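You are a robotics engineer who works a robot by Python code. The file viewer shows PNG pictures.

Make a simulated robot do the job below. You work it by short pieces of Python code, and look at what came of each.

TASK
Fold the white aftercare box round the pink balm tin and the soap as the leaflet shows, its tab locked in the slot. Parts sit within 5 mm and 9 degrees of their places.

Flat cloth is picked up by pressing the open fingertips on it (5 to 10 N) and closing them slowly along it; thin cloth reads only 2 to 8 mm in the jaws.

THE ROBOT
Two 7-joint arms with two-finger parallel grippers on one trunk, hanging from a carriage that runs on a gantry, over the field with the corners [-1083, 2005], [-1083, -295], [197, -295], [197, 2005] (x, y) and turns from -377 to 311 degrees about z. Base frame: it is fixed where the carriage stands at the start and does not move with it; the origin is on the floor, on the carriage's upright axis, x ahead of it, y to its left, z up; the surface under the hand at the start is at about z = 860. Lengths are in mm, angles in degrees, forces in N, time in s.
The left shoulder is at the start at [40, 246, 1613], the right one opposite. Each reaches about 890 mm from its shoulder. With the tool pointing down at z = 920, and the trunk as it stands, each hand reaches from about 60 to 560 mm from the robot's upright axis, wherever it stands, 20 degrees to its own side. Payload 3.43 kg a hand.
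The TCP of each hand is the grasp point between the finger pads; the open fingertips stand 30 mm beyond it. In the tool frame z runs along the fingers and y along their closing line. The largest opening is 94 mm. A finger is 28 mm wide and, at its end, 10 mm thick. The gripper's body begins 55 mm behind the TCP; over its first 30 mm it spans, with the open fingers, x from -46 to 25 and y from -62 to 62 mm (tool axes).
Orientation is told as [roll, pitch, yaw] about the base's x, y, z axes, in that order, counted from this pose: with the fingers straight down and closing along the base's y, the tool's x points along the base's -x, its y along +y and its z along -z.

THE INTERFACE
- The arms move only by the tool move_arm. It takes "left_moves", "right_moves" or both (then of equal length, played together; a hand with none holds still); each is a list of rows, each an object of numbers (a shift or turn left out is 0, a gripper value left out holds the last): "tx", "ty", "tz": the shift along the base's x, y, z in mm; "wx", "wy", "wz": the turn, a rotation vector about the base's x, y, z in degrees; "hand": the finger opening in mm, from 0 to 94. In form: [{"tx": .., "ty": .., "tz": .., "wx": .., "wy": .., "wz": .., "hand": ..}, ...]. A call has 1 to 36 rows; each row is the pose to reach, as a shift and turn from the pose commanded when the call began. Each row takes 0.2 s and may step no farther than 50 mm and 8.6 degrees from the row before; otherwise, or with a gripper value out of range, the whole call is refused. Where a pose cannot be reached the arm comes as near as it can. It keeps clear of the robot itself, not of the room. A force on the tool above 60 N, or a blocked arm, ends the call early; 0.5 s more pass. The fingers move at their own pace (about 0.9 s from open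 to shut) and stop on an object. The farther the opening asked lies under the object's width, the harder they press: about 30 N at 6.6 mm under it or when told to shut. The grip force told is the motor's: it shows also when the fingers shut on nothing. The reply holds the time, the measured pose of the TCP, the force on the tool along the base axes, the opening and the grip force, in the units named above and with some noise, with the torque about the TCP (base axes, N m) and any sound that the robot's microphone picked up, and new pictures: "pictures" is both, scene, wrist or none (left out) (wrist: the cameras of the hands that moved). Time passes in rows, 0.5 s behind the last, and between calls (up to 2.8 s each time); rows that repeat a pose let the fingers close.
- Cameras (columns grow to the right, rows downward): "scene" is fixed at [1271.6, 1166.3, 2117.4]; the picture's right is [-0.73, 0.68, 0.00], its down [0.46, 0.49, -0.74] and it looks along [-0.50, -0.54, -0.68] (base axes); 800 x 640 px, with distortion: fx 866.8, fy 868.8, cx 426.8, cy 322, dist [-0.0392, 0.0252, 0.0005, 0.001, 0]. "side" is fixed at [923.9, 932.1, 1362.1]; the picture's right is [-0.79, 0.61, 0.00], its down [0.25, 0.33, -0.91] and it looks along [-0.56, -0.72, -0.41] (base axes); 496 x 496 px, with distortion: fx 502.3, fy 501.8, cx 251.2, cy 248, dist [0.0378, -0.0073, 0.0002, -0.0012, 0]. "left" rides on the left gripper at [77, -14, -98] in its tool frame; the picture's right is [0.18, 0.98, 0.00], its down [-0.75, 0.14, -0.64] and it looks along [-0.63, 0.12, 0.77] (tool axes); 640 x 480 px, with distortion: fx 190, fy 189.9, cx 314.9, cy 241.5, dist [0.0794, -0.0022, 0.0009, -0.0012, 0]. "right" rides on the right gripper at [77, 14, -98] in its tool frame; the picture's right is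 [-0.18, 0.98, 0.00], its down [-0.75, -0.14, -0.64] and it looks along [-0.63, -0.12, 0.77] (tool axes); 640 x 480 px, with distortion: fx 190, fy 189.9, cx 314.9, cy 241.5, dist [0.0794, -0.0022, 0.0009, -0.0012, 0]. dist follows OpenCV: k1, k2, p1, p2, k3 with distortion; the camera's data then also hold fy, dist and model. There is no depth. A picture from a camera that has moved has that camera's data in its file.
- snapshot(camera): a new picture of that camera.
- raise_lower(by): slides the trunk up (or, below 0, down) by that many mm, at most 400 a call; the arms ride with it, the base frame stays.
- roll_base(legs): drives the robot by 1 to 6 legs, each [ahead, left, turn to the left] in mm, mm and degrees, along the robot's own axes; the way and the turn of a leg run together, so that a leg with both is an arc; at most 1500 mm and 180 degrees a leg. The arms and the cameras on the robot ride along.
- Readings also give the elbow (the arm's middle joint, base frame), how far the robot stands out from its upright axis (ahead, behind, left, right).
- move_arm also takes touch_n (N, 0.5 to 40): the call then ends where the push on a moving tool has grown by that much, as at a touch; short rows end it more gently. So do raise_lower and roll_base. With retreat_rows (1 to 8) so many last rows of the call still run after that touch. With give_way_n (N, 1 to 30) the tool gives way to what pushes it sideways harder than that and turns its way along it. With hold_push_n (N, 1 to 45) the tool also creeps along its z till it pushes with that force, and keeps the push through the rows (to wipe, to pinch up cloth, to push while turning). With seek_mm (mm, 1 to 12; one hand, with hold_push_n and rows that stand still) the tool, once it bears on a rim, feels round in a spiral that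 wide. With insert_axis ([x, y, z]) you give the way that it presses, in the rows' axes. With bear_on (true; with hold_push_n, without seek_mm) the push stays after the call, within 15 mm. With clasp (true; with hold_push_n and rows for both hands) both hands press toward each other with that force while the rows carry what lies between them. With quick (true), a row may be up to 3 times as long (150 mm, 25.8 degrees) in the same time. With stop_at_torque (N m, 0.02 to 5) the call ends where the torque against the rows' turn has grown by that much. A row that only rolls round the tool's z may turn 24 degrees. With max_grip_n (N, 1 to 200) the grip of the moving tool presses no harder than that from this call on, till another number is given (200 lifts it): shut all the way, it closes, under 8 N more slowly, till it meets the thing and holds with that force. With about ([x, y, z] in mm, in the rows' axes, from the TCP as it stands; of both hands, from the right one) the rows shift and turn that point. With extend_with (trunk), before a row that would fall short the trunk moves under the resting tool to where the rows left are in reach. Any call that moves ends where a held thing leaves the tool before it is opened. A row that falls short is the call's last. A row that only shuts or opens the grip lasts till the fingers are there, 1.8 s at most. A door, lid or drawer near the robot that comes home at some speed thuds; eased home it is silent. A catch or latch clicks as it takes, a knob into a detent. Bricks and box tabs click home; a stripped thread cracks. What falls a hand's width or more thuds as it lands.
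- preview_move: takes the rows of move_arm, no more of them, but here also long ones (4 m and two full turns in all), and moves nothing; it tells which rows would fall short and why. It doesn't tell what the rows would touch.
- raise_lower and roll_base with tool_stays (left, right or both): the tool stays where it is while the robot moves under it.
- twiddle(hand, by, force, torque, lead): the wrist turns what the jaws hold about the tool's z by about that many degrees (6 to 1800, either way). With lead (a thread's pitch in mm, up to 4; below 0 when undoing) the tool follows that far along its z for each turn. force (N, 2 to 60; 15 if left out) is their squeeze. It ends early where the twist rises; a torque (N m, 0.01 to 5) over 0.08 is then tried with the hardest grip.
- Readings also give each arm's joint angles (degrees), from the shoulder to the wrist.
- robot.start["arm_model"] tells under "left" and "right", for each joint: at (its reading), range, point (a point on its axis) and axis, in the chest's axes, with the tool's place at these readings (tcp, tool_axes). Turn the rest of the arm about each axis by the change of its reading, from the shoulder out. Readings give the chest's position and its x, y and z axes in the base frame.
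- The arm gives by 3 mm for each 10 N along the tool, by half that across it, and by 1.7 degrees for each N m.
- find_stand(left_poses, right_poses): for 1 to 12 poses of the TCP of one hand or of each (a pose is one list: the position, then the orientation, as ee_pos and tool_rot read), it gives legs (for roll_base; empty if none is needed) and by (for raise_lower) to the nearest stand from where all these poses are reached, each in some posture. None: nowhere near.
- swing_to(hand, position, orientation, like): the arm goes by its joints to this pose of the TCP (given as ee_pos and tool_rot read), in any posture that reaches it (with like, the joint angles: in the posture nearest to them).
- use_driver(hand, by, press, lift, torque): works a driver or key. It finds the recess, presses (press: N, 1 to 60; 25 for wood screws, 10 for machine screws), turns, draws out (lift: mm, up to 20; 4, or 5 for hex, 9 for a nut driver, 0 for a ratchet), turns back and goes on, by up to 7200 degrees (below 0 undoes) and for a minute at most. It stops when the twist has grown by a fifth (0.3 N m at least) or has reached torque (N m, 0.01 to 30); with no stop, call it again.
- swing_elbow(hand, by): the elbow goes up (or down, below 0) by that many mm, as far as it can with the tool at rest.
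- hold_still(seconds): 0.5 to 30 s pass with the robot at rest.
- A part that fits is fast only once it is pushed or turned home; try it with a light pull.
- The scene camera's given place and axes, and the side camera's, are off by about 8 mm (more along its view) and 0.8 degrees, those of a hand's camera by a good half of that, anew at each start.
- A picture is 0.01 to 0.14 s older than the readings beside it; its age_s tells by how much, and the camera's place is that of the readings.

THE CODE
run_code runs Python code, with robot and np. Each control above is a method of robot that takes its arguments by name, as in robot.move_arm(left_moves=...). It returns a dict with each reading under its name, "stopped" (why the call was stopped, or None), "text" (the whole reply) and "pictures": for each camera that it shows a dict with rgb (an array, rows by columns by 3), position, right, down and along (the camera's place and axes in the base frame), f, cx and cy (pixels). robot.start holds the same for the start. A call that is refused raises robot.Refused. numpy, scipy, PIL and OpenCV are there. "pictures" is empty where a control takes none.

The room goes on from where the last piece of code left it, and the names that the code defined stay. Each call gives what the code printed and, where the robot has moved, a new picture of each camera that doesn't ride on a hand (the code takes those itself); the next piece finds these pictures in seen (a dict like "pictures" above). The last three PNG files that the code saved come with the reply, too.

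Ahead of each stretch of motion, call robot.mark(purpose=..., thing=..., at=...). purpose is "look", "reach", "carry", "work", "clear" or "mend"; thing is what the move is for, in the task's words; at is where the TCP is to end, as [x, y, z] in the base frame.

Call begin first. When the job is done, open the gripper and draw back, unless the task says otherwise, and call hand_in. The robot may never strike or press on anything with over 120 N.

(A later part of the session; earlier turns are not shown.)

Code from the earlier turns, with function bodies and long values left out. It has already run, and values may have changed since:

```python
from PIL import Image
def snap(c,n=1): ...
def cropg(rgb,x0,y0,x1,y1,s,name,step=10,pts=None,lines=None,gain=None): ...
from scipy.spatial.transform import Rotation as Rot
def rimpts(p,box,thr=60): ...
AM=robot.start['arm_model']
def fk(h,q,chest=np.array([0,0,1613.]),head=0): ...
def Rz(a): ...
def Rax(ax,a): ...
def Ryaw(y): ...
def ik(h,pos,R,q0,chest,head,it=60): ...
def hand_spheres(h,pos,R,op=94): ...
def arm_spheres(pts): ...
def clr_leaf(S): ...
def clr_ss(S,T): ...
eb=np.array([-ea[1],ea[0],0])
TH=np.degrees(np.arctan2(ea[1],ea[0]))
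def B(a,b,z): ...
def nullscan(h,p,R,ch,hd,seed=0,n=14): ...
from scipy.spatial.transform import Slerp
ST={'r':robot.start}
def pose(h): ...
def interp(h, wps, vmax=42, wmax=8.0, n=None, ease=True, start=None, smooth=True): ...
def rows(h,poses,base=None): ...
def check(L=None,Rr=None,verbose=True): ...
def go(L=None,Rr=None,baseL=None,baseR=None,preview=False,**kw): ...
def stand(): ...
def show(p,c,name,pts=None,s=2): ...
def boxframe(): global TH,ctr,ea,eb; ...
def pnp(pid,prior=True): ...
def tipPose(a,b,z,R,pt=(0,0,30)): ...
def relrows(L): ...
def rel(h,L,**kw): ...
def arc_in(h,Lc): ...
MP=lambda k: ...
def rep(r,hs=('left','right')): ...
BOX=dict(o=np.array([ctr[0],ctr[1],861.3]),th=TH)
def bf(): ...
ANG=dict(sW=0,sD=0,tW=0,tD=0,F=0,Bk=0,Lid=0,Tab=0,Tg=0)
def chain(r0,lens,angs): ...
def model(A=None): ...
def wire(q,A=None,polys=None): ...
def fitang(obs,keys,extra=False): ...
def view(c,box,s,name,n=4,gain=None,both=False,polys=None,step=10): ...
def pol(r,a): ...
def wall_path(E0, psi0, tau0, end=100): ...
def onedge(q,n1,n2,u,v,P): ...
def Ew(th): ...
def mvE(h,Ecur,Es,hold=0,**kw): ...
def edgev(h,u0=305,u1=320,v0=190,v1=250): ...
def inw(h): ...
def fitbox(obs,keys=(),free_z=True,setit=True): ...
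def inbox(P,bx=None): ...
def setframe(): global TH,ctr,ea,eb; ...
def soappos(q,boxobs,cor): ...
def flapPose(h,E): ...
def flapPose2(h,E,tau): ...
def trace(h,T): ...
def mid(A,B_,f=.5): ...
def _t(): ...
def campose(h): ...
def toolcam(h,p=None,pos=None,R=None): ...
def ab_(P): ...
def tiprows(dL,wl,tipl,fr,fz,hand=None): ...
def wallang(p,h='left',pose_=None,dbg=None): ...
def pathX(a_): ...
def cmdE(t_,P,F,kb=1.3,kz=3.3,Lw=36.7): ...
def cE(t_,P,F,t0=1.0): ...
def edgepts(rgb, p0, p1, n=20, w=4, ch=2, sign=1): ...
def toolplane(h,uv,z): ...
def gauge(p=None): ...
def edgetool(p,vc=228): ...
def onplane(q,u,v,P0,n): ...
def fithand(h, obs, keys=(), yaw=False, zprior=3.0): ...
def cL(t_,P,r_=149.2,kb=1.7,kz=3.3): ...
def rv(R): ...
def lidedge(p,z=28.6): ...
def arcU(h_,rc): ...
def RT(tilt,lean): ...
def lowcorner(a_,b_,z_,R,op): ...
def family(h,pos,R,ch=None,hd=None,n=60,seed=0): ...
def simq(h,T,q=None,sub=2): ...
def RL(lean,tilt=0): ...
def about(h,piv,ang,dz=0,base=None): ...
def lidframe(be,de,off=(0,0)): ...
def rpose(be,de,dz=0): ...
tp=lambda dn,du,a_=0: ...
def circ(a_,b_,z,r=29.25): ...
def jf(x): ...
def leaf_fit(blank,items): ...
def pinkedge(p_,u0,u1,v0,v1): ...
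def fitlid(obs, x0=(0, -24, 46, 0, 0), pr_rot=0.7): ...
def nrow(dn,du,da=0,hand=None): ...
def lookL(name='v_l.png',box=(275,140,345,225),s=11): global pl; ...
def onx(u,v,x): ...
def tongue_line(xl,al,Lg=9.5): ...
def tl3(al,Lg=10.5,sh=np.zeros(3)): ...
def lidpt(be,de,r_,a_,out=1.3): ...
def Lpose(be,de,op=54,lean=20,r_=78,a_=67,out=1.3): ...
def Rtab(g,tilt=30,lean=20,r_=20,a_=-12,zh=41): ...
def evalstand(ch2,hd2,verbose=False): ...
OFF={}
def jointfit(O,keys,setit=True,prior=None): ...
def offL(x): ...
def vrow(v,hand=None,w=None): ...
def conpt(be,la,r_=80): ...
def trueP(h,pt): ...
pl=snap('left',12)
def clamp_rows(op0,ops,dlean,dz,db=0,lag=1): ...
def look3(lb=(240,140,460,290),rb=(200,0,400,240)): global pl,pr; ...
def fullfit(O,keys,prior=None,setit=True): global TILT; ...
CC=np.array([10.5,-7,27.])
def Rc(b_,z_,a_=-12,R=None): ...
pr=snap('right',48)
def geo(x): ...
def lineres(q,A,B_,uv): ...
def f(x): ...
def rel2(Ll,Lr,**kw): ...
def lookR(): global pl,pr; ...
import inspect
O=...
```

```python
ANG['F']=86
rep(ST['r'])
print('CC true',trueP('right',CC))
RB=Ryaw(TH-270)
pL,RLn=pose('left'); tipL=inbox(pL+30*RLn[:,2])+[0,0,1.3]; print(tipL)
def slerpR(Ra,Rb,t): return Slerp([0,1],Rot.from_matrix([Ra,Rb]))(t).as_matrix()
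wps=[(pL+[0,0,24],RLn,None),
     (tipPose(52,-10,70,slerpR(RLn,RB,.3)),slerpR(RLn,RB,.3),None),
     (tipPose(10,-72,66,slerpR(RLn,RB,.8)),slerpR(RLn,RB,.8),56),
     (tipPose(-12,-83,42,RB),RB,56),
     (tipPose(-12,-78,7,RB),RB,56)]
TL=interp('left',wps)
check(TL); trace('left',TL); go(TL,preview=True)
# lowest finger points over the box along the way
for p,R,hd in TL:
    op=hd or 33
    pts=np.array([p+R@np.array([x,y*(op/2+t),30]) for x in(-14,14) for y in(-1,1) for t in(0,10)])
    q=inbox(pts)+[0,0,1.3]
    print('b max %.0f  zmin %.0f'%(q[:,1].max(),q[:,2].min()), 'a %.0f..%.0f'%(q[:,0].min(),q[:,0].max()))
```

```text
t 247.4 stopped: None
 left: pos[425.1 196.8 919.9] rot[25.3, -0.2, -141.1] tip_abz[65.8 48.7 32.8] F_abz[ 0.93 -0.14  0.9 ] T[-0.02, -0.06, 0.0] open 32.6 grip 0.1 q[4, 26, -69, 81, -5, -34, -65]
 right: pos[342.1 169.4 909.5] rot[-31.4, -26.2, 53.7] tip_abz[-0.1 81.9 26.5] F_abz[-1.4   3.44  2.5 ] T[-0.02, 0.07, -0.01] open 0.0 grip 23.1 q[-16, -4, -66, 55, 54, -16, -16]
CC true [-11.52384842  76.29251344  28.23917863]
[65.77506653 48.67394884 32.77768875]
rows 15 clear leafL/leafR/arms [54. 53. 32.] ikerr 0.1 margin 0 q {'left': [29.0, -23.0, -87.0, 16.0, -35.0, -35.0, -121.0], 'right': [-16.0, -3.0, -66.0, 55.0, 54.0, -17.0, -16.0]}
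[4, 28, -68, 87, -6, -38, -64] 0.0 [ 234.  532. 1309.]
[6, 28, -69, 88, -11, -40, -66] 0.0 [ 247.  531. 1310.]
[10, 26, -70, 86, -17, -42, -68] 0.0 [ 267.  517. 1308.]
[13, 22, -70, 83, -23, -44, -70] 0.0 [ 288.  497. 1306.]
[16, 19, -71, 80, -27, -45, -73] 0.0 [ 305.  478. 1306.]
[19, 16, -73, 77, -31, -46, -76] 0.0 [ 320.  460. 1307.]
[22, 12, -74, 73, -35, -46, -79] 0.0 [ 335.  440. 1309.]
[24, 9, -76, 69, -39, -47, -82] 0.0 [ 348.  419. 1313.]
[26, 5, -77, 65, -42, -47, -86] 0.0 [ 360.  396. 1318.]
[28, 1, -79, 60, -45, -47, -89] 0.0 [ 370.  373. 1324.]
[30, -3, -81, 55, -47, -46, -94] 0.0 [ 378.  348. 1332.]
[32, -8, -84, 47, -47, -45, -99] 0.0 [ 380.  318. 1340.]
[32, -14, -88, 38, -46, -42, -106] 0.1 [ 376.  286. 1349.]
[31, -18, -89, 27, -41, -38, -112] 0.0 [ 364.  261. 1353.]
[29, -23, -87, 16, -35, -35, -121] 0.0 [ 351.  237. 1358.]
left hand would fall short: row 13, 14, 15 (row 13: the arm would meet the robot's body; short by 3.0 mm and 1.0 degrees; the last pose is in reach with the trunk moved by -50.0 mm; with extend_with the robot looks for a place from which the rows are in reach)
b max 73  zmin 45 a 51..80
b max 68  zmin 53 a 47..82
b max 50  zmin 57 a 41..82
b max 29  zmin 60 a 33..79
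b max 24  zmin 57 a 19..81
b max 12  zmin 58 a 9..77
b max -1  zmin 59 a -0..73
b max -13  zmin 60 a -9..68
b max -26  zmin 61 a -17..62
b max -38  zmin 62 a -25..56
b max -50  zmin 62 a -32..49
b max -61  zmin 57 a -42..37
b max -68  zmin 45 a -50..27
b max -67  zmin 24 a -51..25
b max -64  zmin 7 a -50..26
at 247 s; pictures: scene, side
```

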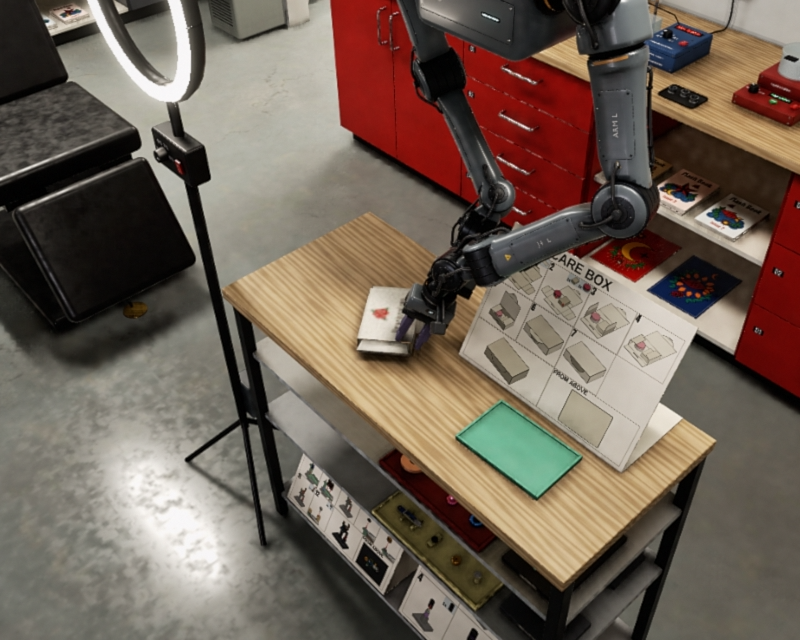

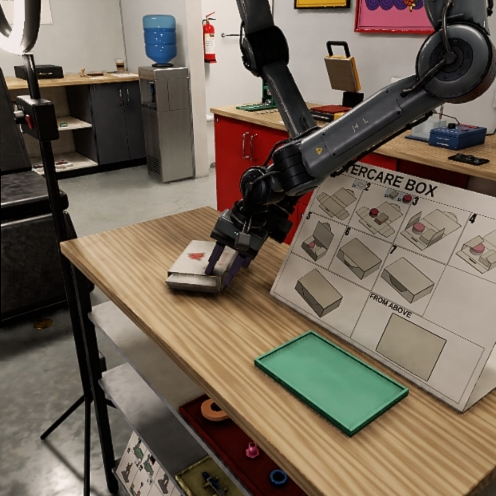

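```python
print(stand())
def plan(RB,a0,op,bb=-77):
    wps=[(pL+[0,0,24],RLn,None),
     (tipPose(58,-10,68,slerpR(RLn,RB,.3)),slerpR(RLn,RB,.3),None),
     (tipPose(a0+12,-70,64,slerpR(RLn,RB,.8)),slerpR(RLn,RB,.8),op),
     (tipPose(a0,bb-4,42,RB),RB,op),
     (tipPose(a0,bb,8,RB),RB,op)]
    return interp('left',wps)
for nm,RB_ in (('cam behind',Ryaw(TH-270)),('cam over',Ryaw(TH-90))):
    for a0,op in((-10,56),(20,80)):
        T=plan(RB_,a0,op); print(nm,a0); check(T); go(T,preview=True)
```

```text
(array([ 164.9,  150.2, 1619.8]), np.float64(0.46981486207897166))
cam behind -10
rows 15 clear leafL/leafR/arms [54. 53. 32.] ikerr 0.1 margin 1 q {'left': [29.0, -22.0, -88.0, 18.0, -36.0, -35.0, -119.0], 'right': [-16.0, -3.0, -66.0, 55.0, 54.0, -17.0, -16.0]}
left hand would fall short: row 14, 15 (row 14: the arm would meet the robot's body; short by 22.0 mm and 2.0 degrees; the last pose is in reach with the trunk moved by -50.0 mm; with extend_with the robot looks for a place from which the rows are in reach)
cam behind 20
rows 15 clear leafL/leafR/arms [54. 53. 32.] ikerr 0.1 margin 3 q {'left': [31.0, -20.0, -88.0, 18.0, -38.0, -33.0, -119.0], 'right': [-16.0, -3.0, -66.0, 55.0, 54.0, -17.0, -16.0]}
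left hand would fall short: row 14, 15 (row 14: the arm would meet the robot's body; short by 8.0 mm and 1.0 degrees; the last pose is in reach with the trunk moved by -50.0 mm; with extend_with the robot looks for a place from which the rows are in reach)
cam over -10
rows 15 clear leafL/leafR/arms [54. 53. 32.] ikerr 0.1 margin 1 q {'left': [10.0, -22.0, -43.0, 32.0, 15.0, -54.0, -15.0], 'right': [-16.0, -3.0, -66.0, 55.0, 54.0, -17.0, -16.0]}
left hand would fall short: row 13, 14, 15 (row 13: the arm would meet the robot's body; short by 7.0 mm and 4.0 degrees; the last pose is in reach with the trunk moved by -50.0 mm; with extend_with the robot looks for a place from which the rows are in reach)
cam over 20
rows 15 clear leafL/leafR/arms [54. 53. 32.] ikerr 0.1 margin 3 q {'left': [11.0, -20.0, -40.0, 33.0, 13.0, -54.0, -17.0], 'right': [-16.0, -3.0, -66.0, 55.0, 54.0, -17.0, -16.0]}
left hand would fall short: row 14, 15 (row 14: the arm would meet the robot's body; short by 10.0 mm and 1.0 degrees; the last pose is in reach with the trunk moved by -50.0 mm; with extend_with the robot looks for a place from which the rows are in reach)
at 247 s; pictures: scene, side
```

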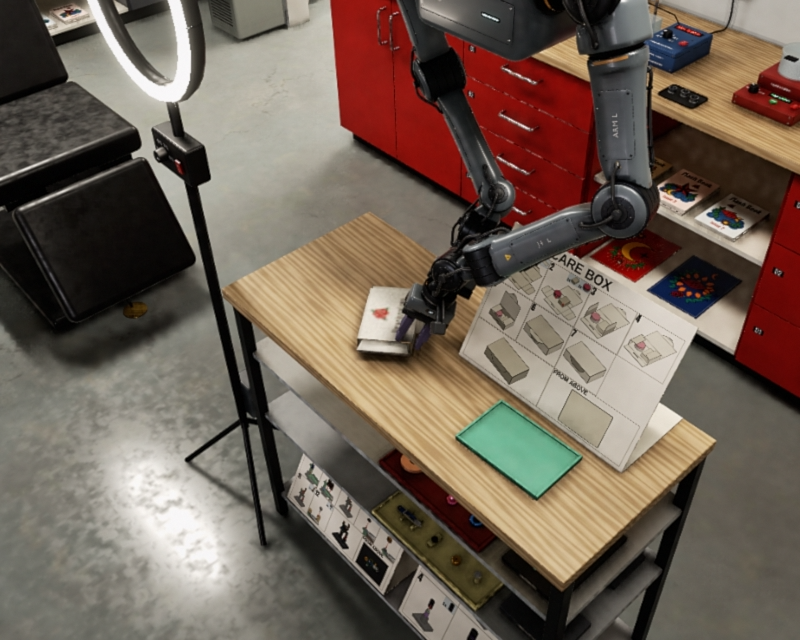

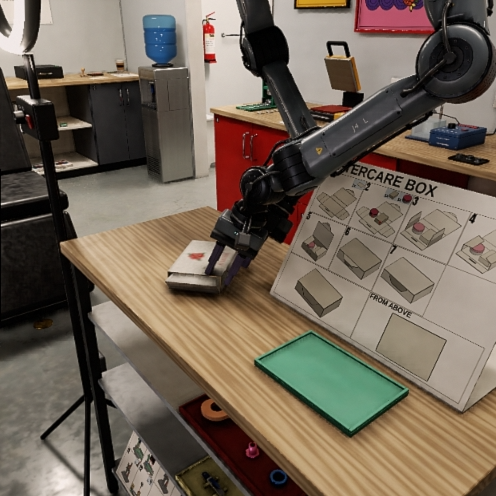

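```python
def check2(L,Rr,dch,dh=0):
    ch0,hd=stand(); q={h:np.array(ST['r'][h+'_joint angles']) for h in('left','right')}
    for t in np.linspace(0,1,7):
        ch=ch0+t*np.array(dch,float); S={}
        for h in q:
            p,R=pose(h); q[h],e,pts=ik(h,p,R,q[h],ch,hd+t*dh,25); S[h]=np.vstack([arm_spheres(pts),hand_spheres(h,p,R,ST['r'][h+'_opening'])])
    print(' after trunk',{h:q[h].round().astype(int).tolist() for h in q},np.round([clr_leaf(S['left']),clr_leaf(S['right']),clr_ss(S['left'],S['right'])]))
    n=max(len(L or []),len(Rr or [])); mn=[1e9]*3; me=0; mm=1e9
    for i in range(n):
        S={}
        for h,T in(('left',L),('right',Rr)):
            p,R=(T[min(i,len(T)-1)][:2] if T else pose(h))
            q[h],e,pts=ik(h,p,R,q[h],ch,hd+dh,25); me=max(me,e); rg=np.array(AM[h]['range']); mm=min(mm,np.minimum(q[h]-rg[:,0],rg[:,1]-q[h]).min())
            op=(T[min(i,len(T)-1)][2] if T and T[min(i,len(T)-1)][2] is not None else ST['r'][h+'_opening'])
            S[h]=np.vstack([arm_spheres(pts),hand_spheres(h,p,R,op)])
        mn=np.minimum(mn,[clr_leaf(S['left']),clr_leaf(S['right']),clr_ss(S['left'],S['right'])])
    print(' clear',np.round(mn),'last',np.round(clr_ss(S['left'],S['right'])),'err',round(me,1),'margin',round(mm),{h:q[h].round().astype(int).tolist() for h in q})
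print(AM['left']['range'])
for nm,RB_ in (('cam behind',Ryaw(TH-270)),('cam over',Ryaw(TH-90))):
    for d in((0,0,-50),(0,0,-80),(0,-60,0),(30,-50,-30)):
        print(nm,d); check2(plan(RB_,0,70),None,d)
```

```text
[[-66.0, 170.0], [-23.0, 147.0], [-147.0, 147.0], [2.0, 144.0], [-84.0, 84.0], [-115.0, 115.0], [-172.0, 172.0]]
cam behind (0, 0, -50)
 after trunk {'left': [3, 31, -67, 93, -8, -41, -62], 'right': [-19, 2, -69, 71, 60, -22, -25]} [43. 53. 26.]
 clear [54. 53. 32.] last 94.0 err 0.0 margin 13 {'left': [33, -10, -86, 44, -49, -45, -105], 'right': [-19, 2, -69, 71, 60, -22, -25]}
cam behind (0, 0, -80)
 after trunk {'left': [3, 33, -66, 100, -10, -46, -61], 'right': [-20, 3, -70, 78, 63, -25, -30]} [36. 53. 26.]
 clear [43. 53. 32.] last 94.0 err 0.0 margin 15 {'left': [33, -8, -83, 53, -56, -50, -100], 'right': [-20, 3, -70, 78, 63, -25, -30]}
cam behind (0, -60, 0)
 after trunk {'left': [3, 33, -67, 84, -7, -30, -63], 'right': [-13, -16, -66, 39, 55, -13, -14]} [43. 53. 26.]
 clear [54. 53. 32.] last 94.0 err 0.0 margin 7 {'left': [32, -5, -92, 42, -42, -38, -109], 'right': [-13, -16, -66, 39, 55, -13, -14]}
cam behind (30, -50, -30)
 after trunk {'left': [0, 37, -68, 94, -4, -35, -64], 'right': [-19, -9, -69, 54, 60, -16, -20]} [43. 53. 26.]
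 clear [54. 53. 32.] last 94.0 err 0.0 margin 14 {'left': [30, -1, -89, 56, -47, -47, -103], 'right': [-19, -9, -69, 54, 60, -16, -20]}
cam over (0, 0, -50)
 after trunk {'left': [3, 31, -67, 93, -8, -41, -62], 'right': [-19, 2, -69, 71, 60, -22, -25]} [43. 53. 26.]
 clear [45. 53. 32.] last 45.0 err 0.0 margin 8 {'left': [4, -15, -48, 54, 18, -67, -17], 'right': [-19, 2, -69, 71, 60, -22, -25]}
cam over (0, 0, -80)
 after trunk {'left': [3, 33, -66, 100, -10, -46, -61], 'right': [-20, 3, -70, 78, 63, -25, -30]} [36. 53. 26.]
 clear [17. 53. 32.] last 45.0 err 0.0 margin 11 {'left': [4, -12, -51, 63, 17, -74, -15], 'right': [-20, 3, -70, 78, 63, -25, -30]}
cam over (0, -60, 0)
 after trunk {'left': [3, 33, -67, 84, -7, -30, -63], 'right': [-13, -16, -66, 39, 55, -13, -14]} [43. 53. 26.]
 clear [54. 53. 32.] last 45.0 err 0.0 margin 7 {'left': [4, -11, -42, 50, 11, -60, -16], 'right': [-13, -16, -66, 39, 55, -13, -14]}
cam over (30, -50, -30)
 after trunk {'left': [0, 37, -68, 94, -4, -35, -64], 'right': [-19, -9, -69, 54, 60, -16, -20]} [43. 53. 26.]
 clear [54. 53. 32.] last 45.0 err 0.0 margin 14 {'left': [-2, -8, -47, 63, 17, -66, -18], 'right': [-19, -9, -69, 54, 60, -16, -20]}
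at 247 s; pictures: none, as the robot has not moved
```

```python
RP=RL(18)
FE=(0,-(16.3+8),30)   # front finger's lowest edge in tool axes (sign checked below)
if (RP@np.array(FE))@eb<(RP@np.array([0,0,30]))@eb: FE=(0,16.3+8,30)
oL=OFF['left'][:3]
def Lp(a,b,z,R=RP): return tipPose(a-oL[0],b-oL[1],z-oL[2],R,FE)
wps=[(pL+[0,0,22],RLn,None),(Lp(45,30,56,RL(23)),RL(23),None),(Lp(0,-42,52),RP,None),(Lp(-5,-46,43.5),RP,None)]
TL=interp('left',wps,vmax=36)
check(TL); print(FE)
for p,R,hd in TL:
    pts=np.array([p+R@np.array([x,y*(16.3+t),30]) for x in(-14,14) for y in(-1,1) for t in(0,10)])
    q=inbox(pts)+[0,0,1.3]+oL
    print('b max %.0f  zmin %.1f'%(q[:,1].max(),q[:,2].min()), 'a %.0f..%.0f'%(q[:,0].min(),q[:,0].max()))
print(robot.preview_move(left_moves=rows('left',TL,None))['text'])
```

```text
rows 7 clear leafL/leafR/arms [52. 53. 29.] ikerr 0.0 margin 20 q {'left': [10.0, 4.0, -70.0, 67.0, -7.0, -50.0, -63.0], 'right': [-16.0, -3.0, -66.0, 55.0, 54.0, -17.0, -16.0]}
(0, -24.3, 30)
b max 74  zmin 42.6 a 54..84
b max 59  zmin 52.5 a 46..75
b max 28  zmin 55.3 a 29..57
b max 0  zmin 55.1 a 13..41
b max -26  zmin 53.6 a -3..25
b max -40  zmin 51.4 a -14..14
b max -44  zmin 42.9 a -19..9
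every row is in reach
at 247 s; pictures: scene, side
```

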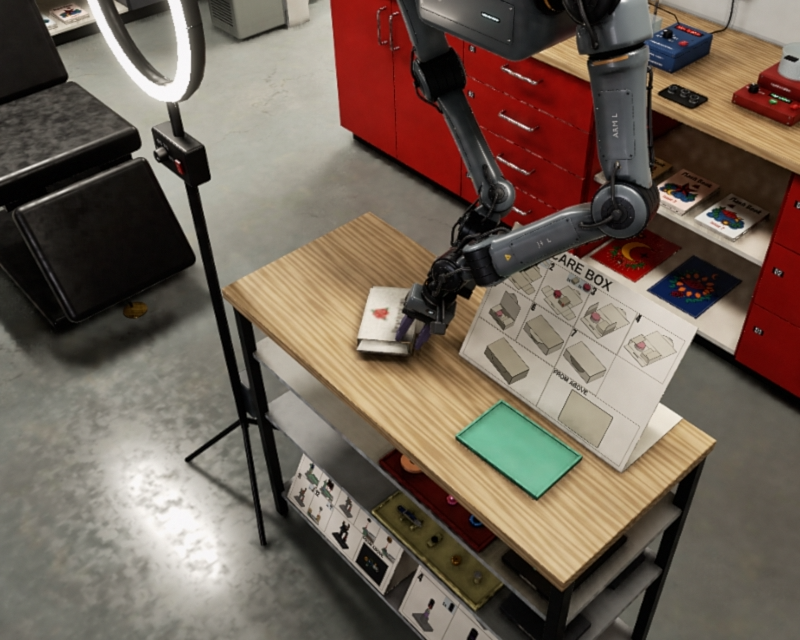

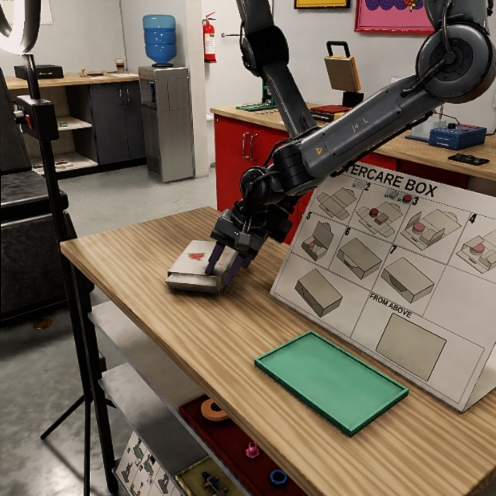

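```python
TL=[(pL+[0,0,8],RLn,None)]+interp('left',[(pL+[0,0,24],RLn,None),(Lp(45,30,57,RL(23)),RL(23),None),(Lp(0,-42,53),RP,None),(Lp(-5,-47,44),RP,None)],vmax=32,start=(pL+[0,0,8],RLn))
robot.mark(purpose='reach',thing='back edge of the box lid, to hold the box down',at=TL[-1][0].round().tolist())
r=go(TL); rep(r,['right'])
look3(lb=(240,120,460,300))
```

```text
t 249.5 stopped: None
 left: pos[449.9  54.4 937.3] rot[17.9, 0.1, -139.4] tip_abz[ -7.4 -72.1  48.8] F_abz[ 0.02  0.64 -0.3 ] T[-0.01, -0.03, -0.04] open 32.5 grip 0.1 q[11, 3, -70, 66, -7, -50, -62]
["left joints allow a turn about the tool's z of: [210.0, -80.0]"]
t 249.5 stopped: None
 right: pos[342.5 169.4 909.8] rot[-31.5, -26.2, 53.7] tip_abz[ 0.2 81.6 26.8] F_abz[-0.66  0.3   2.8 ] T[-0.07, -0.05, -0.01] open 0.0 grip 23.3 q[-16, -4, -66, 54, 54, -16, -16]
at 249 s; pictures: scene, side, v_l.png, v_r.png, v_side.png
```

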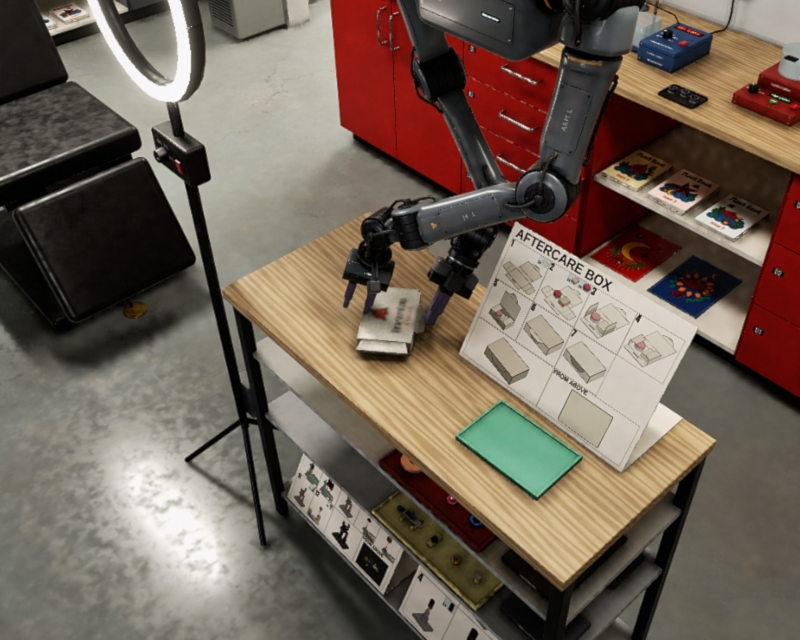

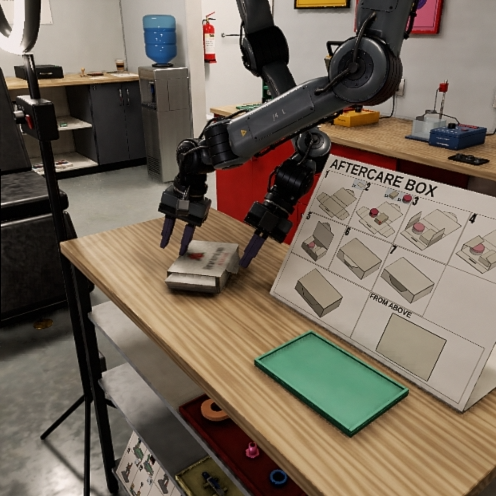

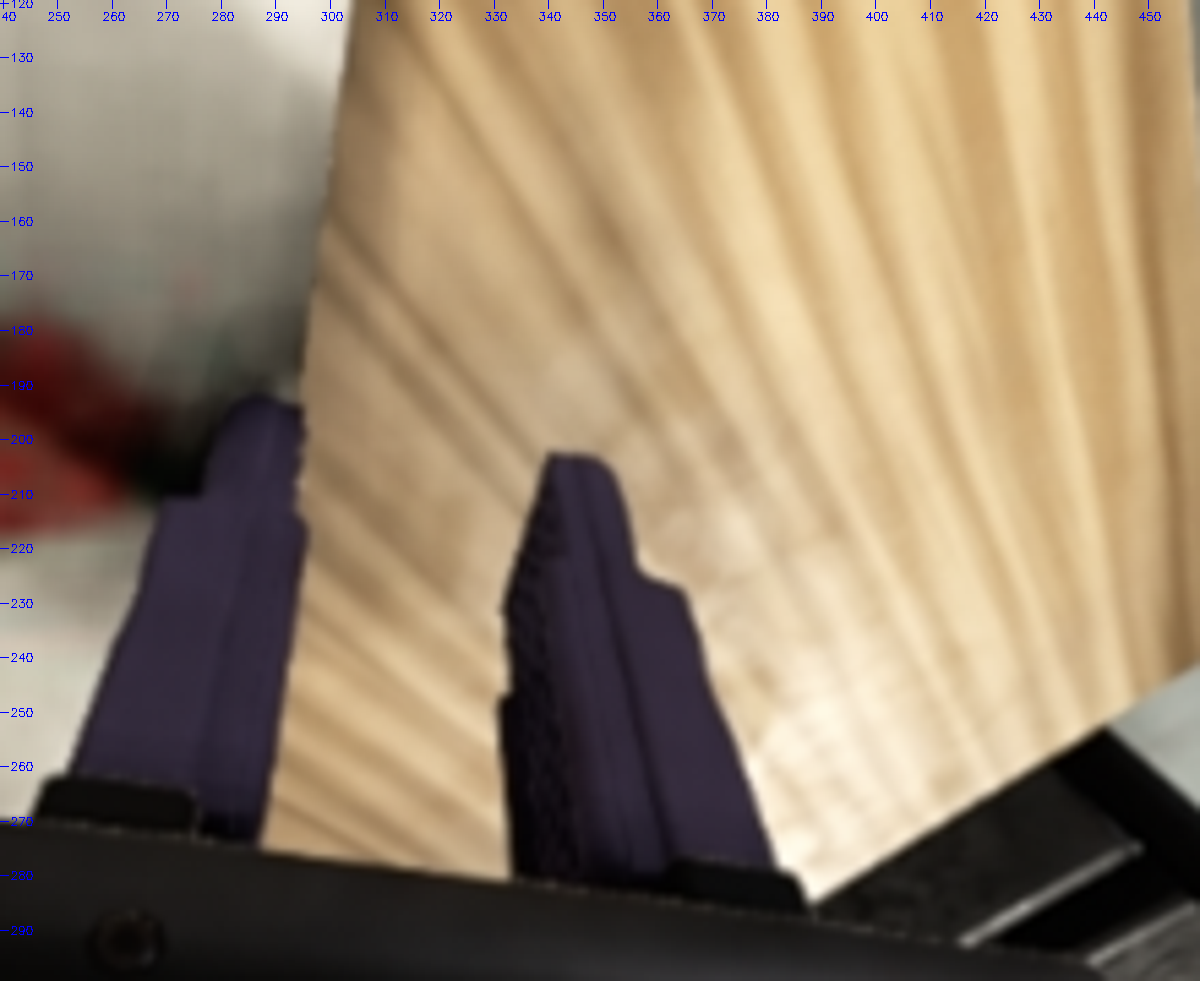

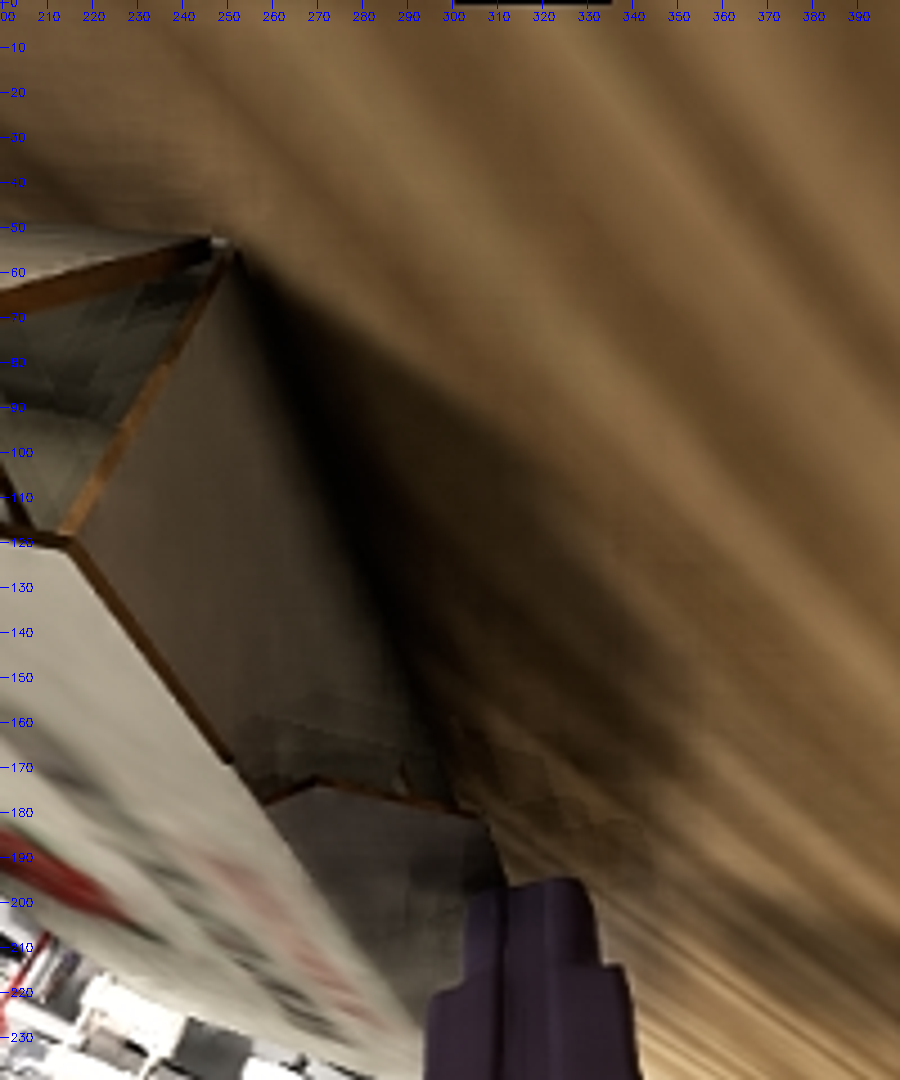

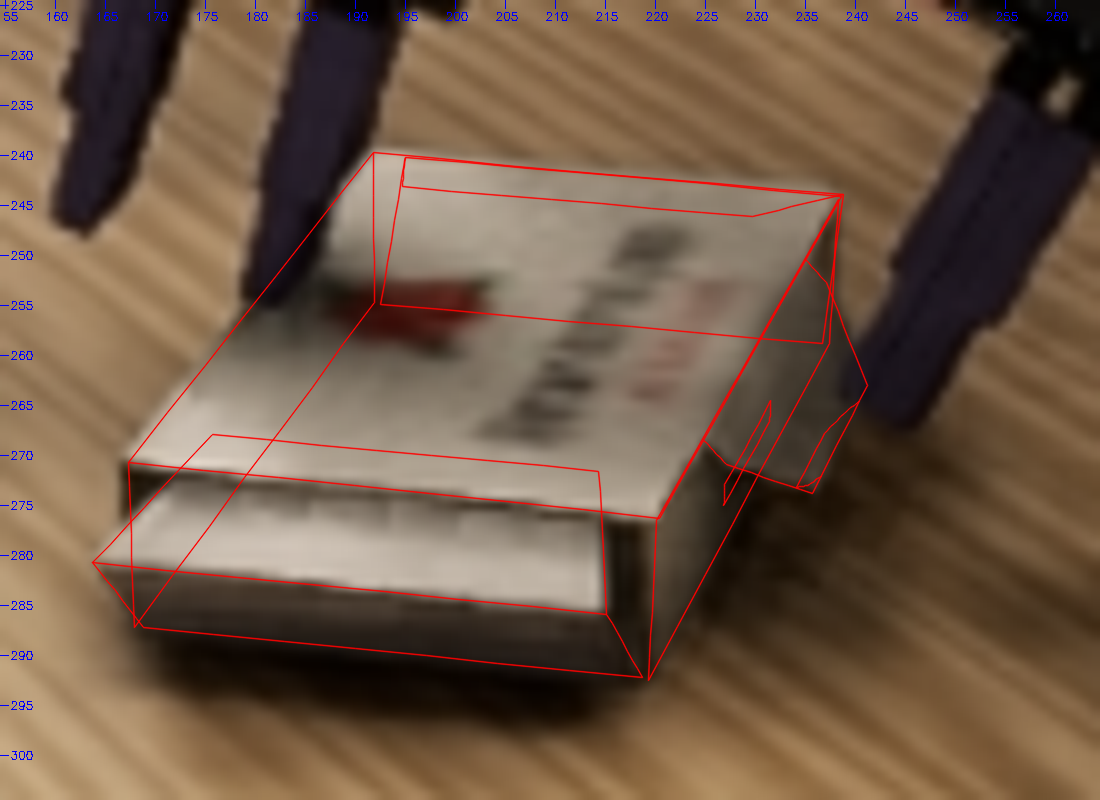

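```python
robot.mark(purpose='work',thing='hold the box down at the back edge of the lid',at=(pose('left')[0]+[0,0,-6]).round().tolist())
zs=[-1.2,-2.2]+list(-2.2-0.5*np.arange(1,14))
r=rel('left',[(0,min(1.0,0.4*(i+1)),z,None,None) for i,z in enumerate(zs)],touch_n=6)
print(trueP('left',FE))
look3(lb=(240,120,460,300))
```

```text
t 251.4 stopped: stopped in row 7 (left hand): the force on the tool changed by as much
 left: pos[449.8  53.2 937.8] rot[17.8, 0.1, -139.4] tip_abz[ -8.2 -72.9  49.2] F_abz[ 0.17 -0.41  2.  ] T[0.0, 0.02, -0.02] open 32.5 grip 0.1 q[11, 3, -70, 66, -7, -50, -62]
 right: pos[341.1 169.6 910.1] rot[-31.3, -26.2, 53.7] tip_abz[-0.7 82.8 27.1] F_abz[-0.53  1.38  1.5 ] T[0.01, -0.05, 0.02] open 0.0 grip 23.1 q[-16, -4, -66, 55, 54, -16, -16]
[ -5.28270127 -48.69689803  44.04229023]
at 251 s; pictures: scene, side, v_l.png, v_r.png, v_side.png
```

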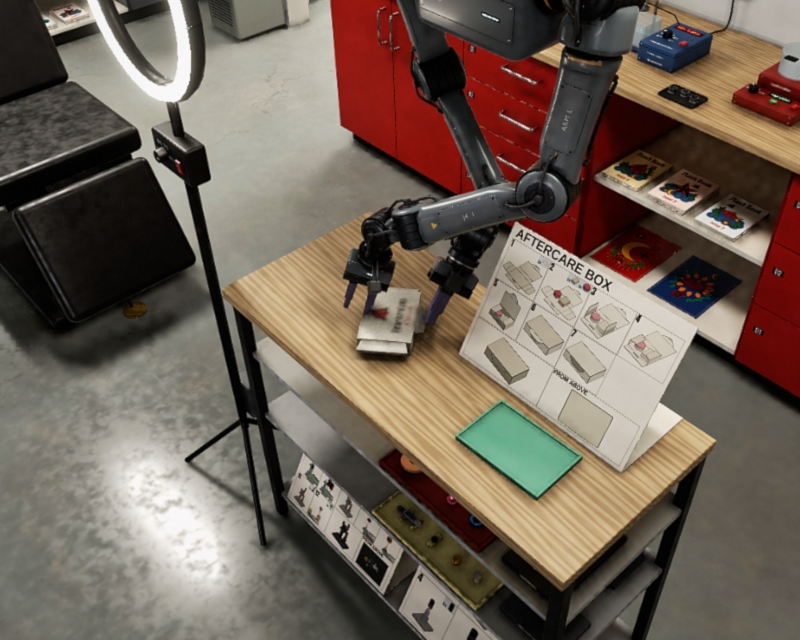

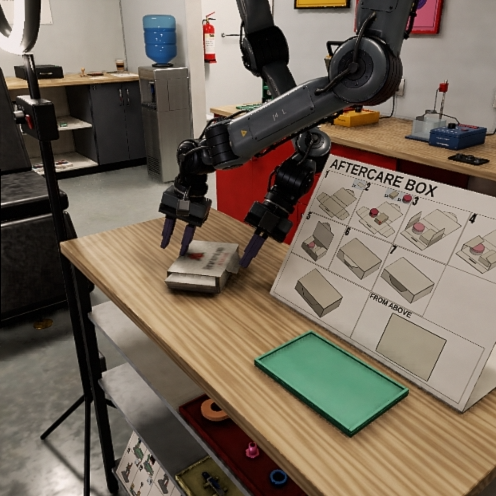

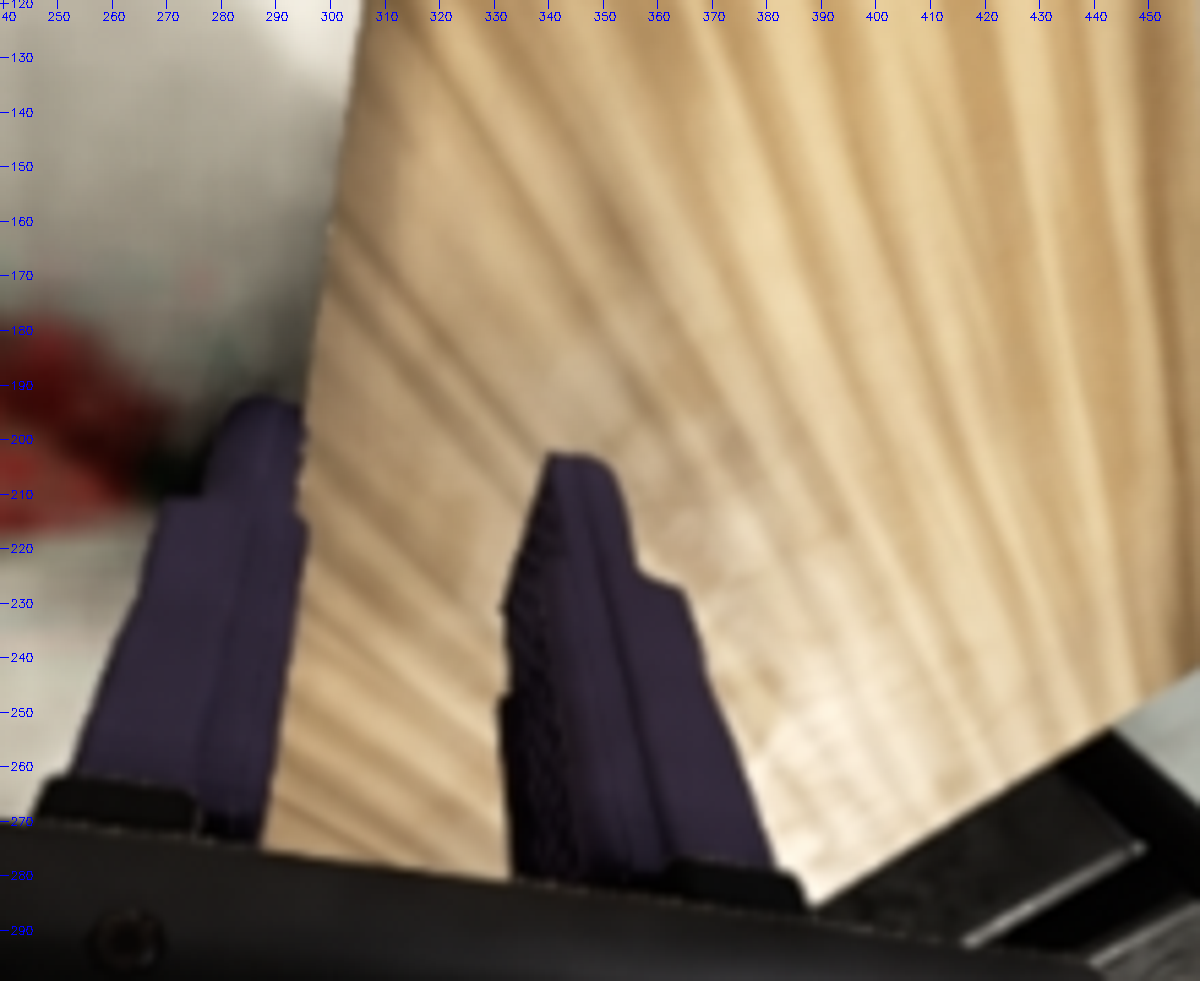

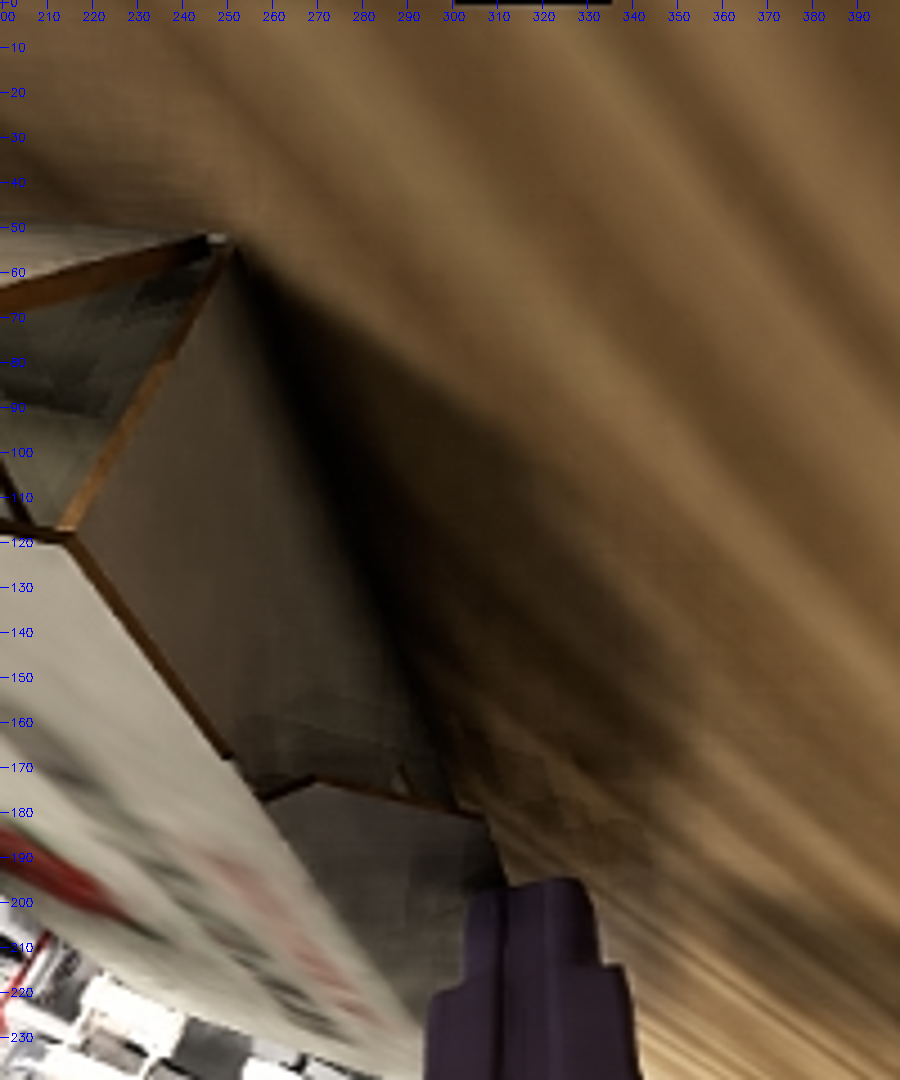

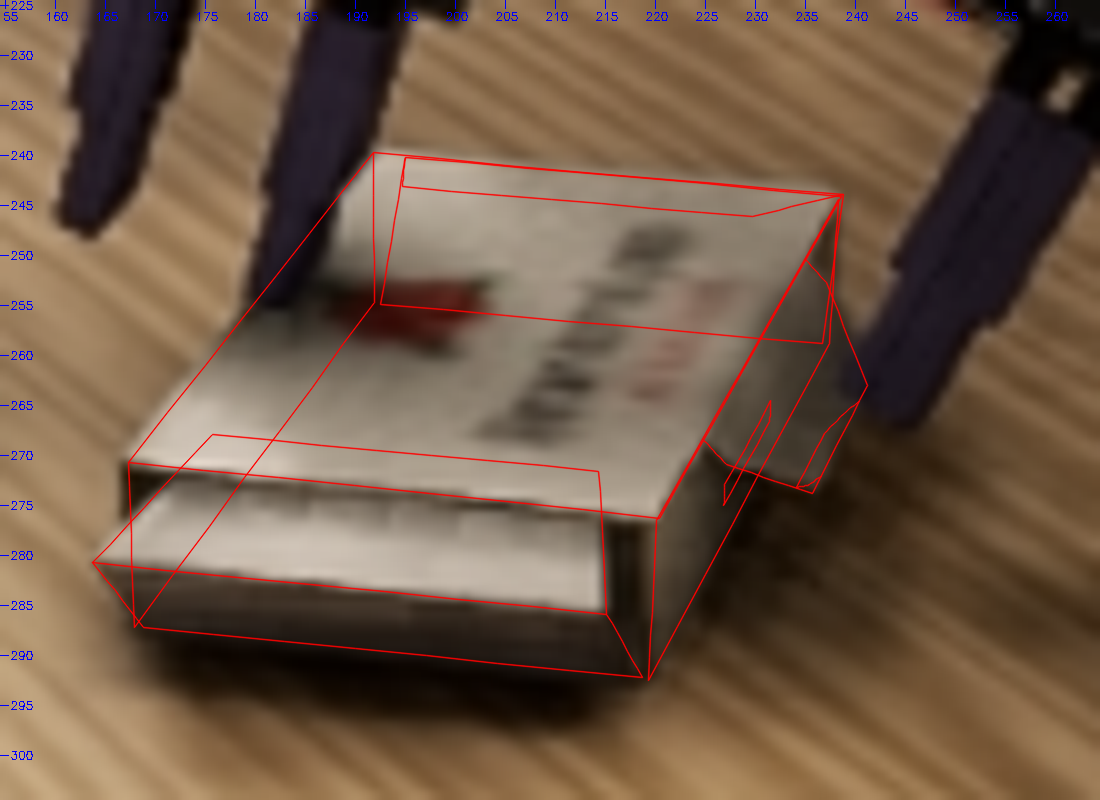

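```python
r=rel('left',[(0,0,-1.2,None,None),(0,0,-2.3,None,None),(0,0,-2.3,None,None),(0,0,-2.3,None,None)])
lookR()
print(trueP('left',FE),trueP('right',CC))
```

```text
t 252.2 stopped: None
 left: pos[449.9  53.2 937.3] rot[17.7, 0.0, -139.4] tip_abz[ -8.2 -72.9  48.7] Fm_abz[-1.03  0.7   5.37] T[0.08, 0.08, 0.02] open 32.6 grip 0.0 q[11, 3, -70, 66, -7, -50, -62]
 right: pos[341.1 169.5 910. ] rot[-31.4, -26.2, 53.7] tip_abz[-0.8 82.7 27. ] Fm_abz[0.39 1.04 2.41] T[-0.01, 0.01, 0.04] open 0.0 grip 22.2 q[-16, -4, -66, 55, 54, -16, -16]
[ -5.26975588 -48.69942141  43.5669058 ] [-12.21908945  77.01821305  28.73917863]
at 252 s; pictures: scene, side, v_r.png, v_r2.png, v_l.png
```

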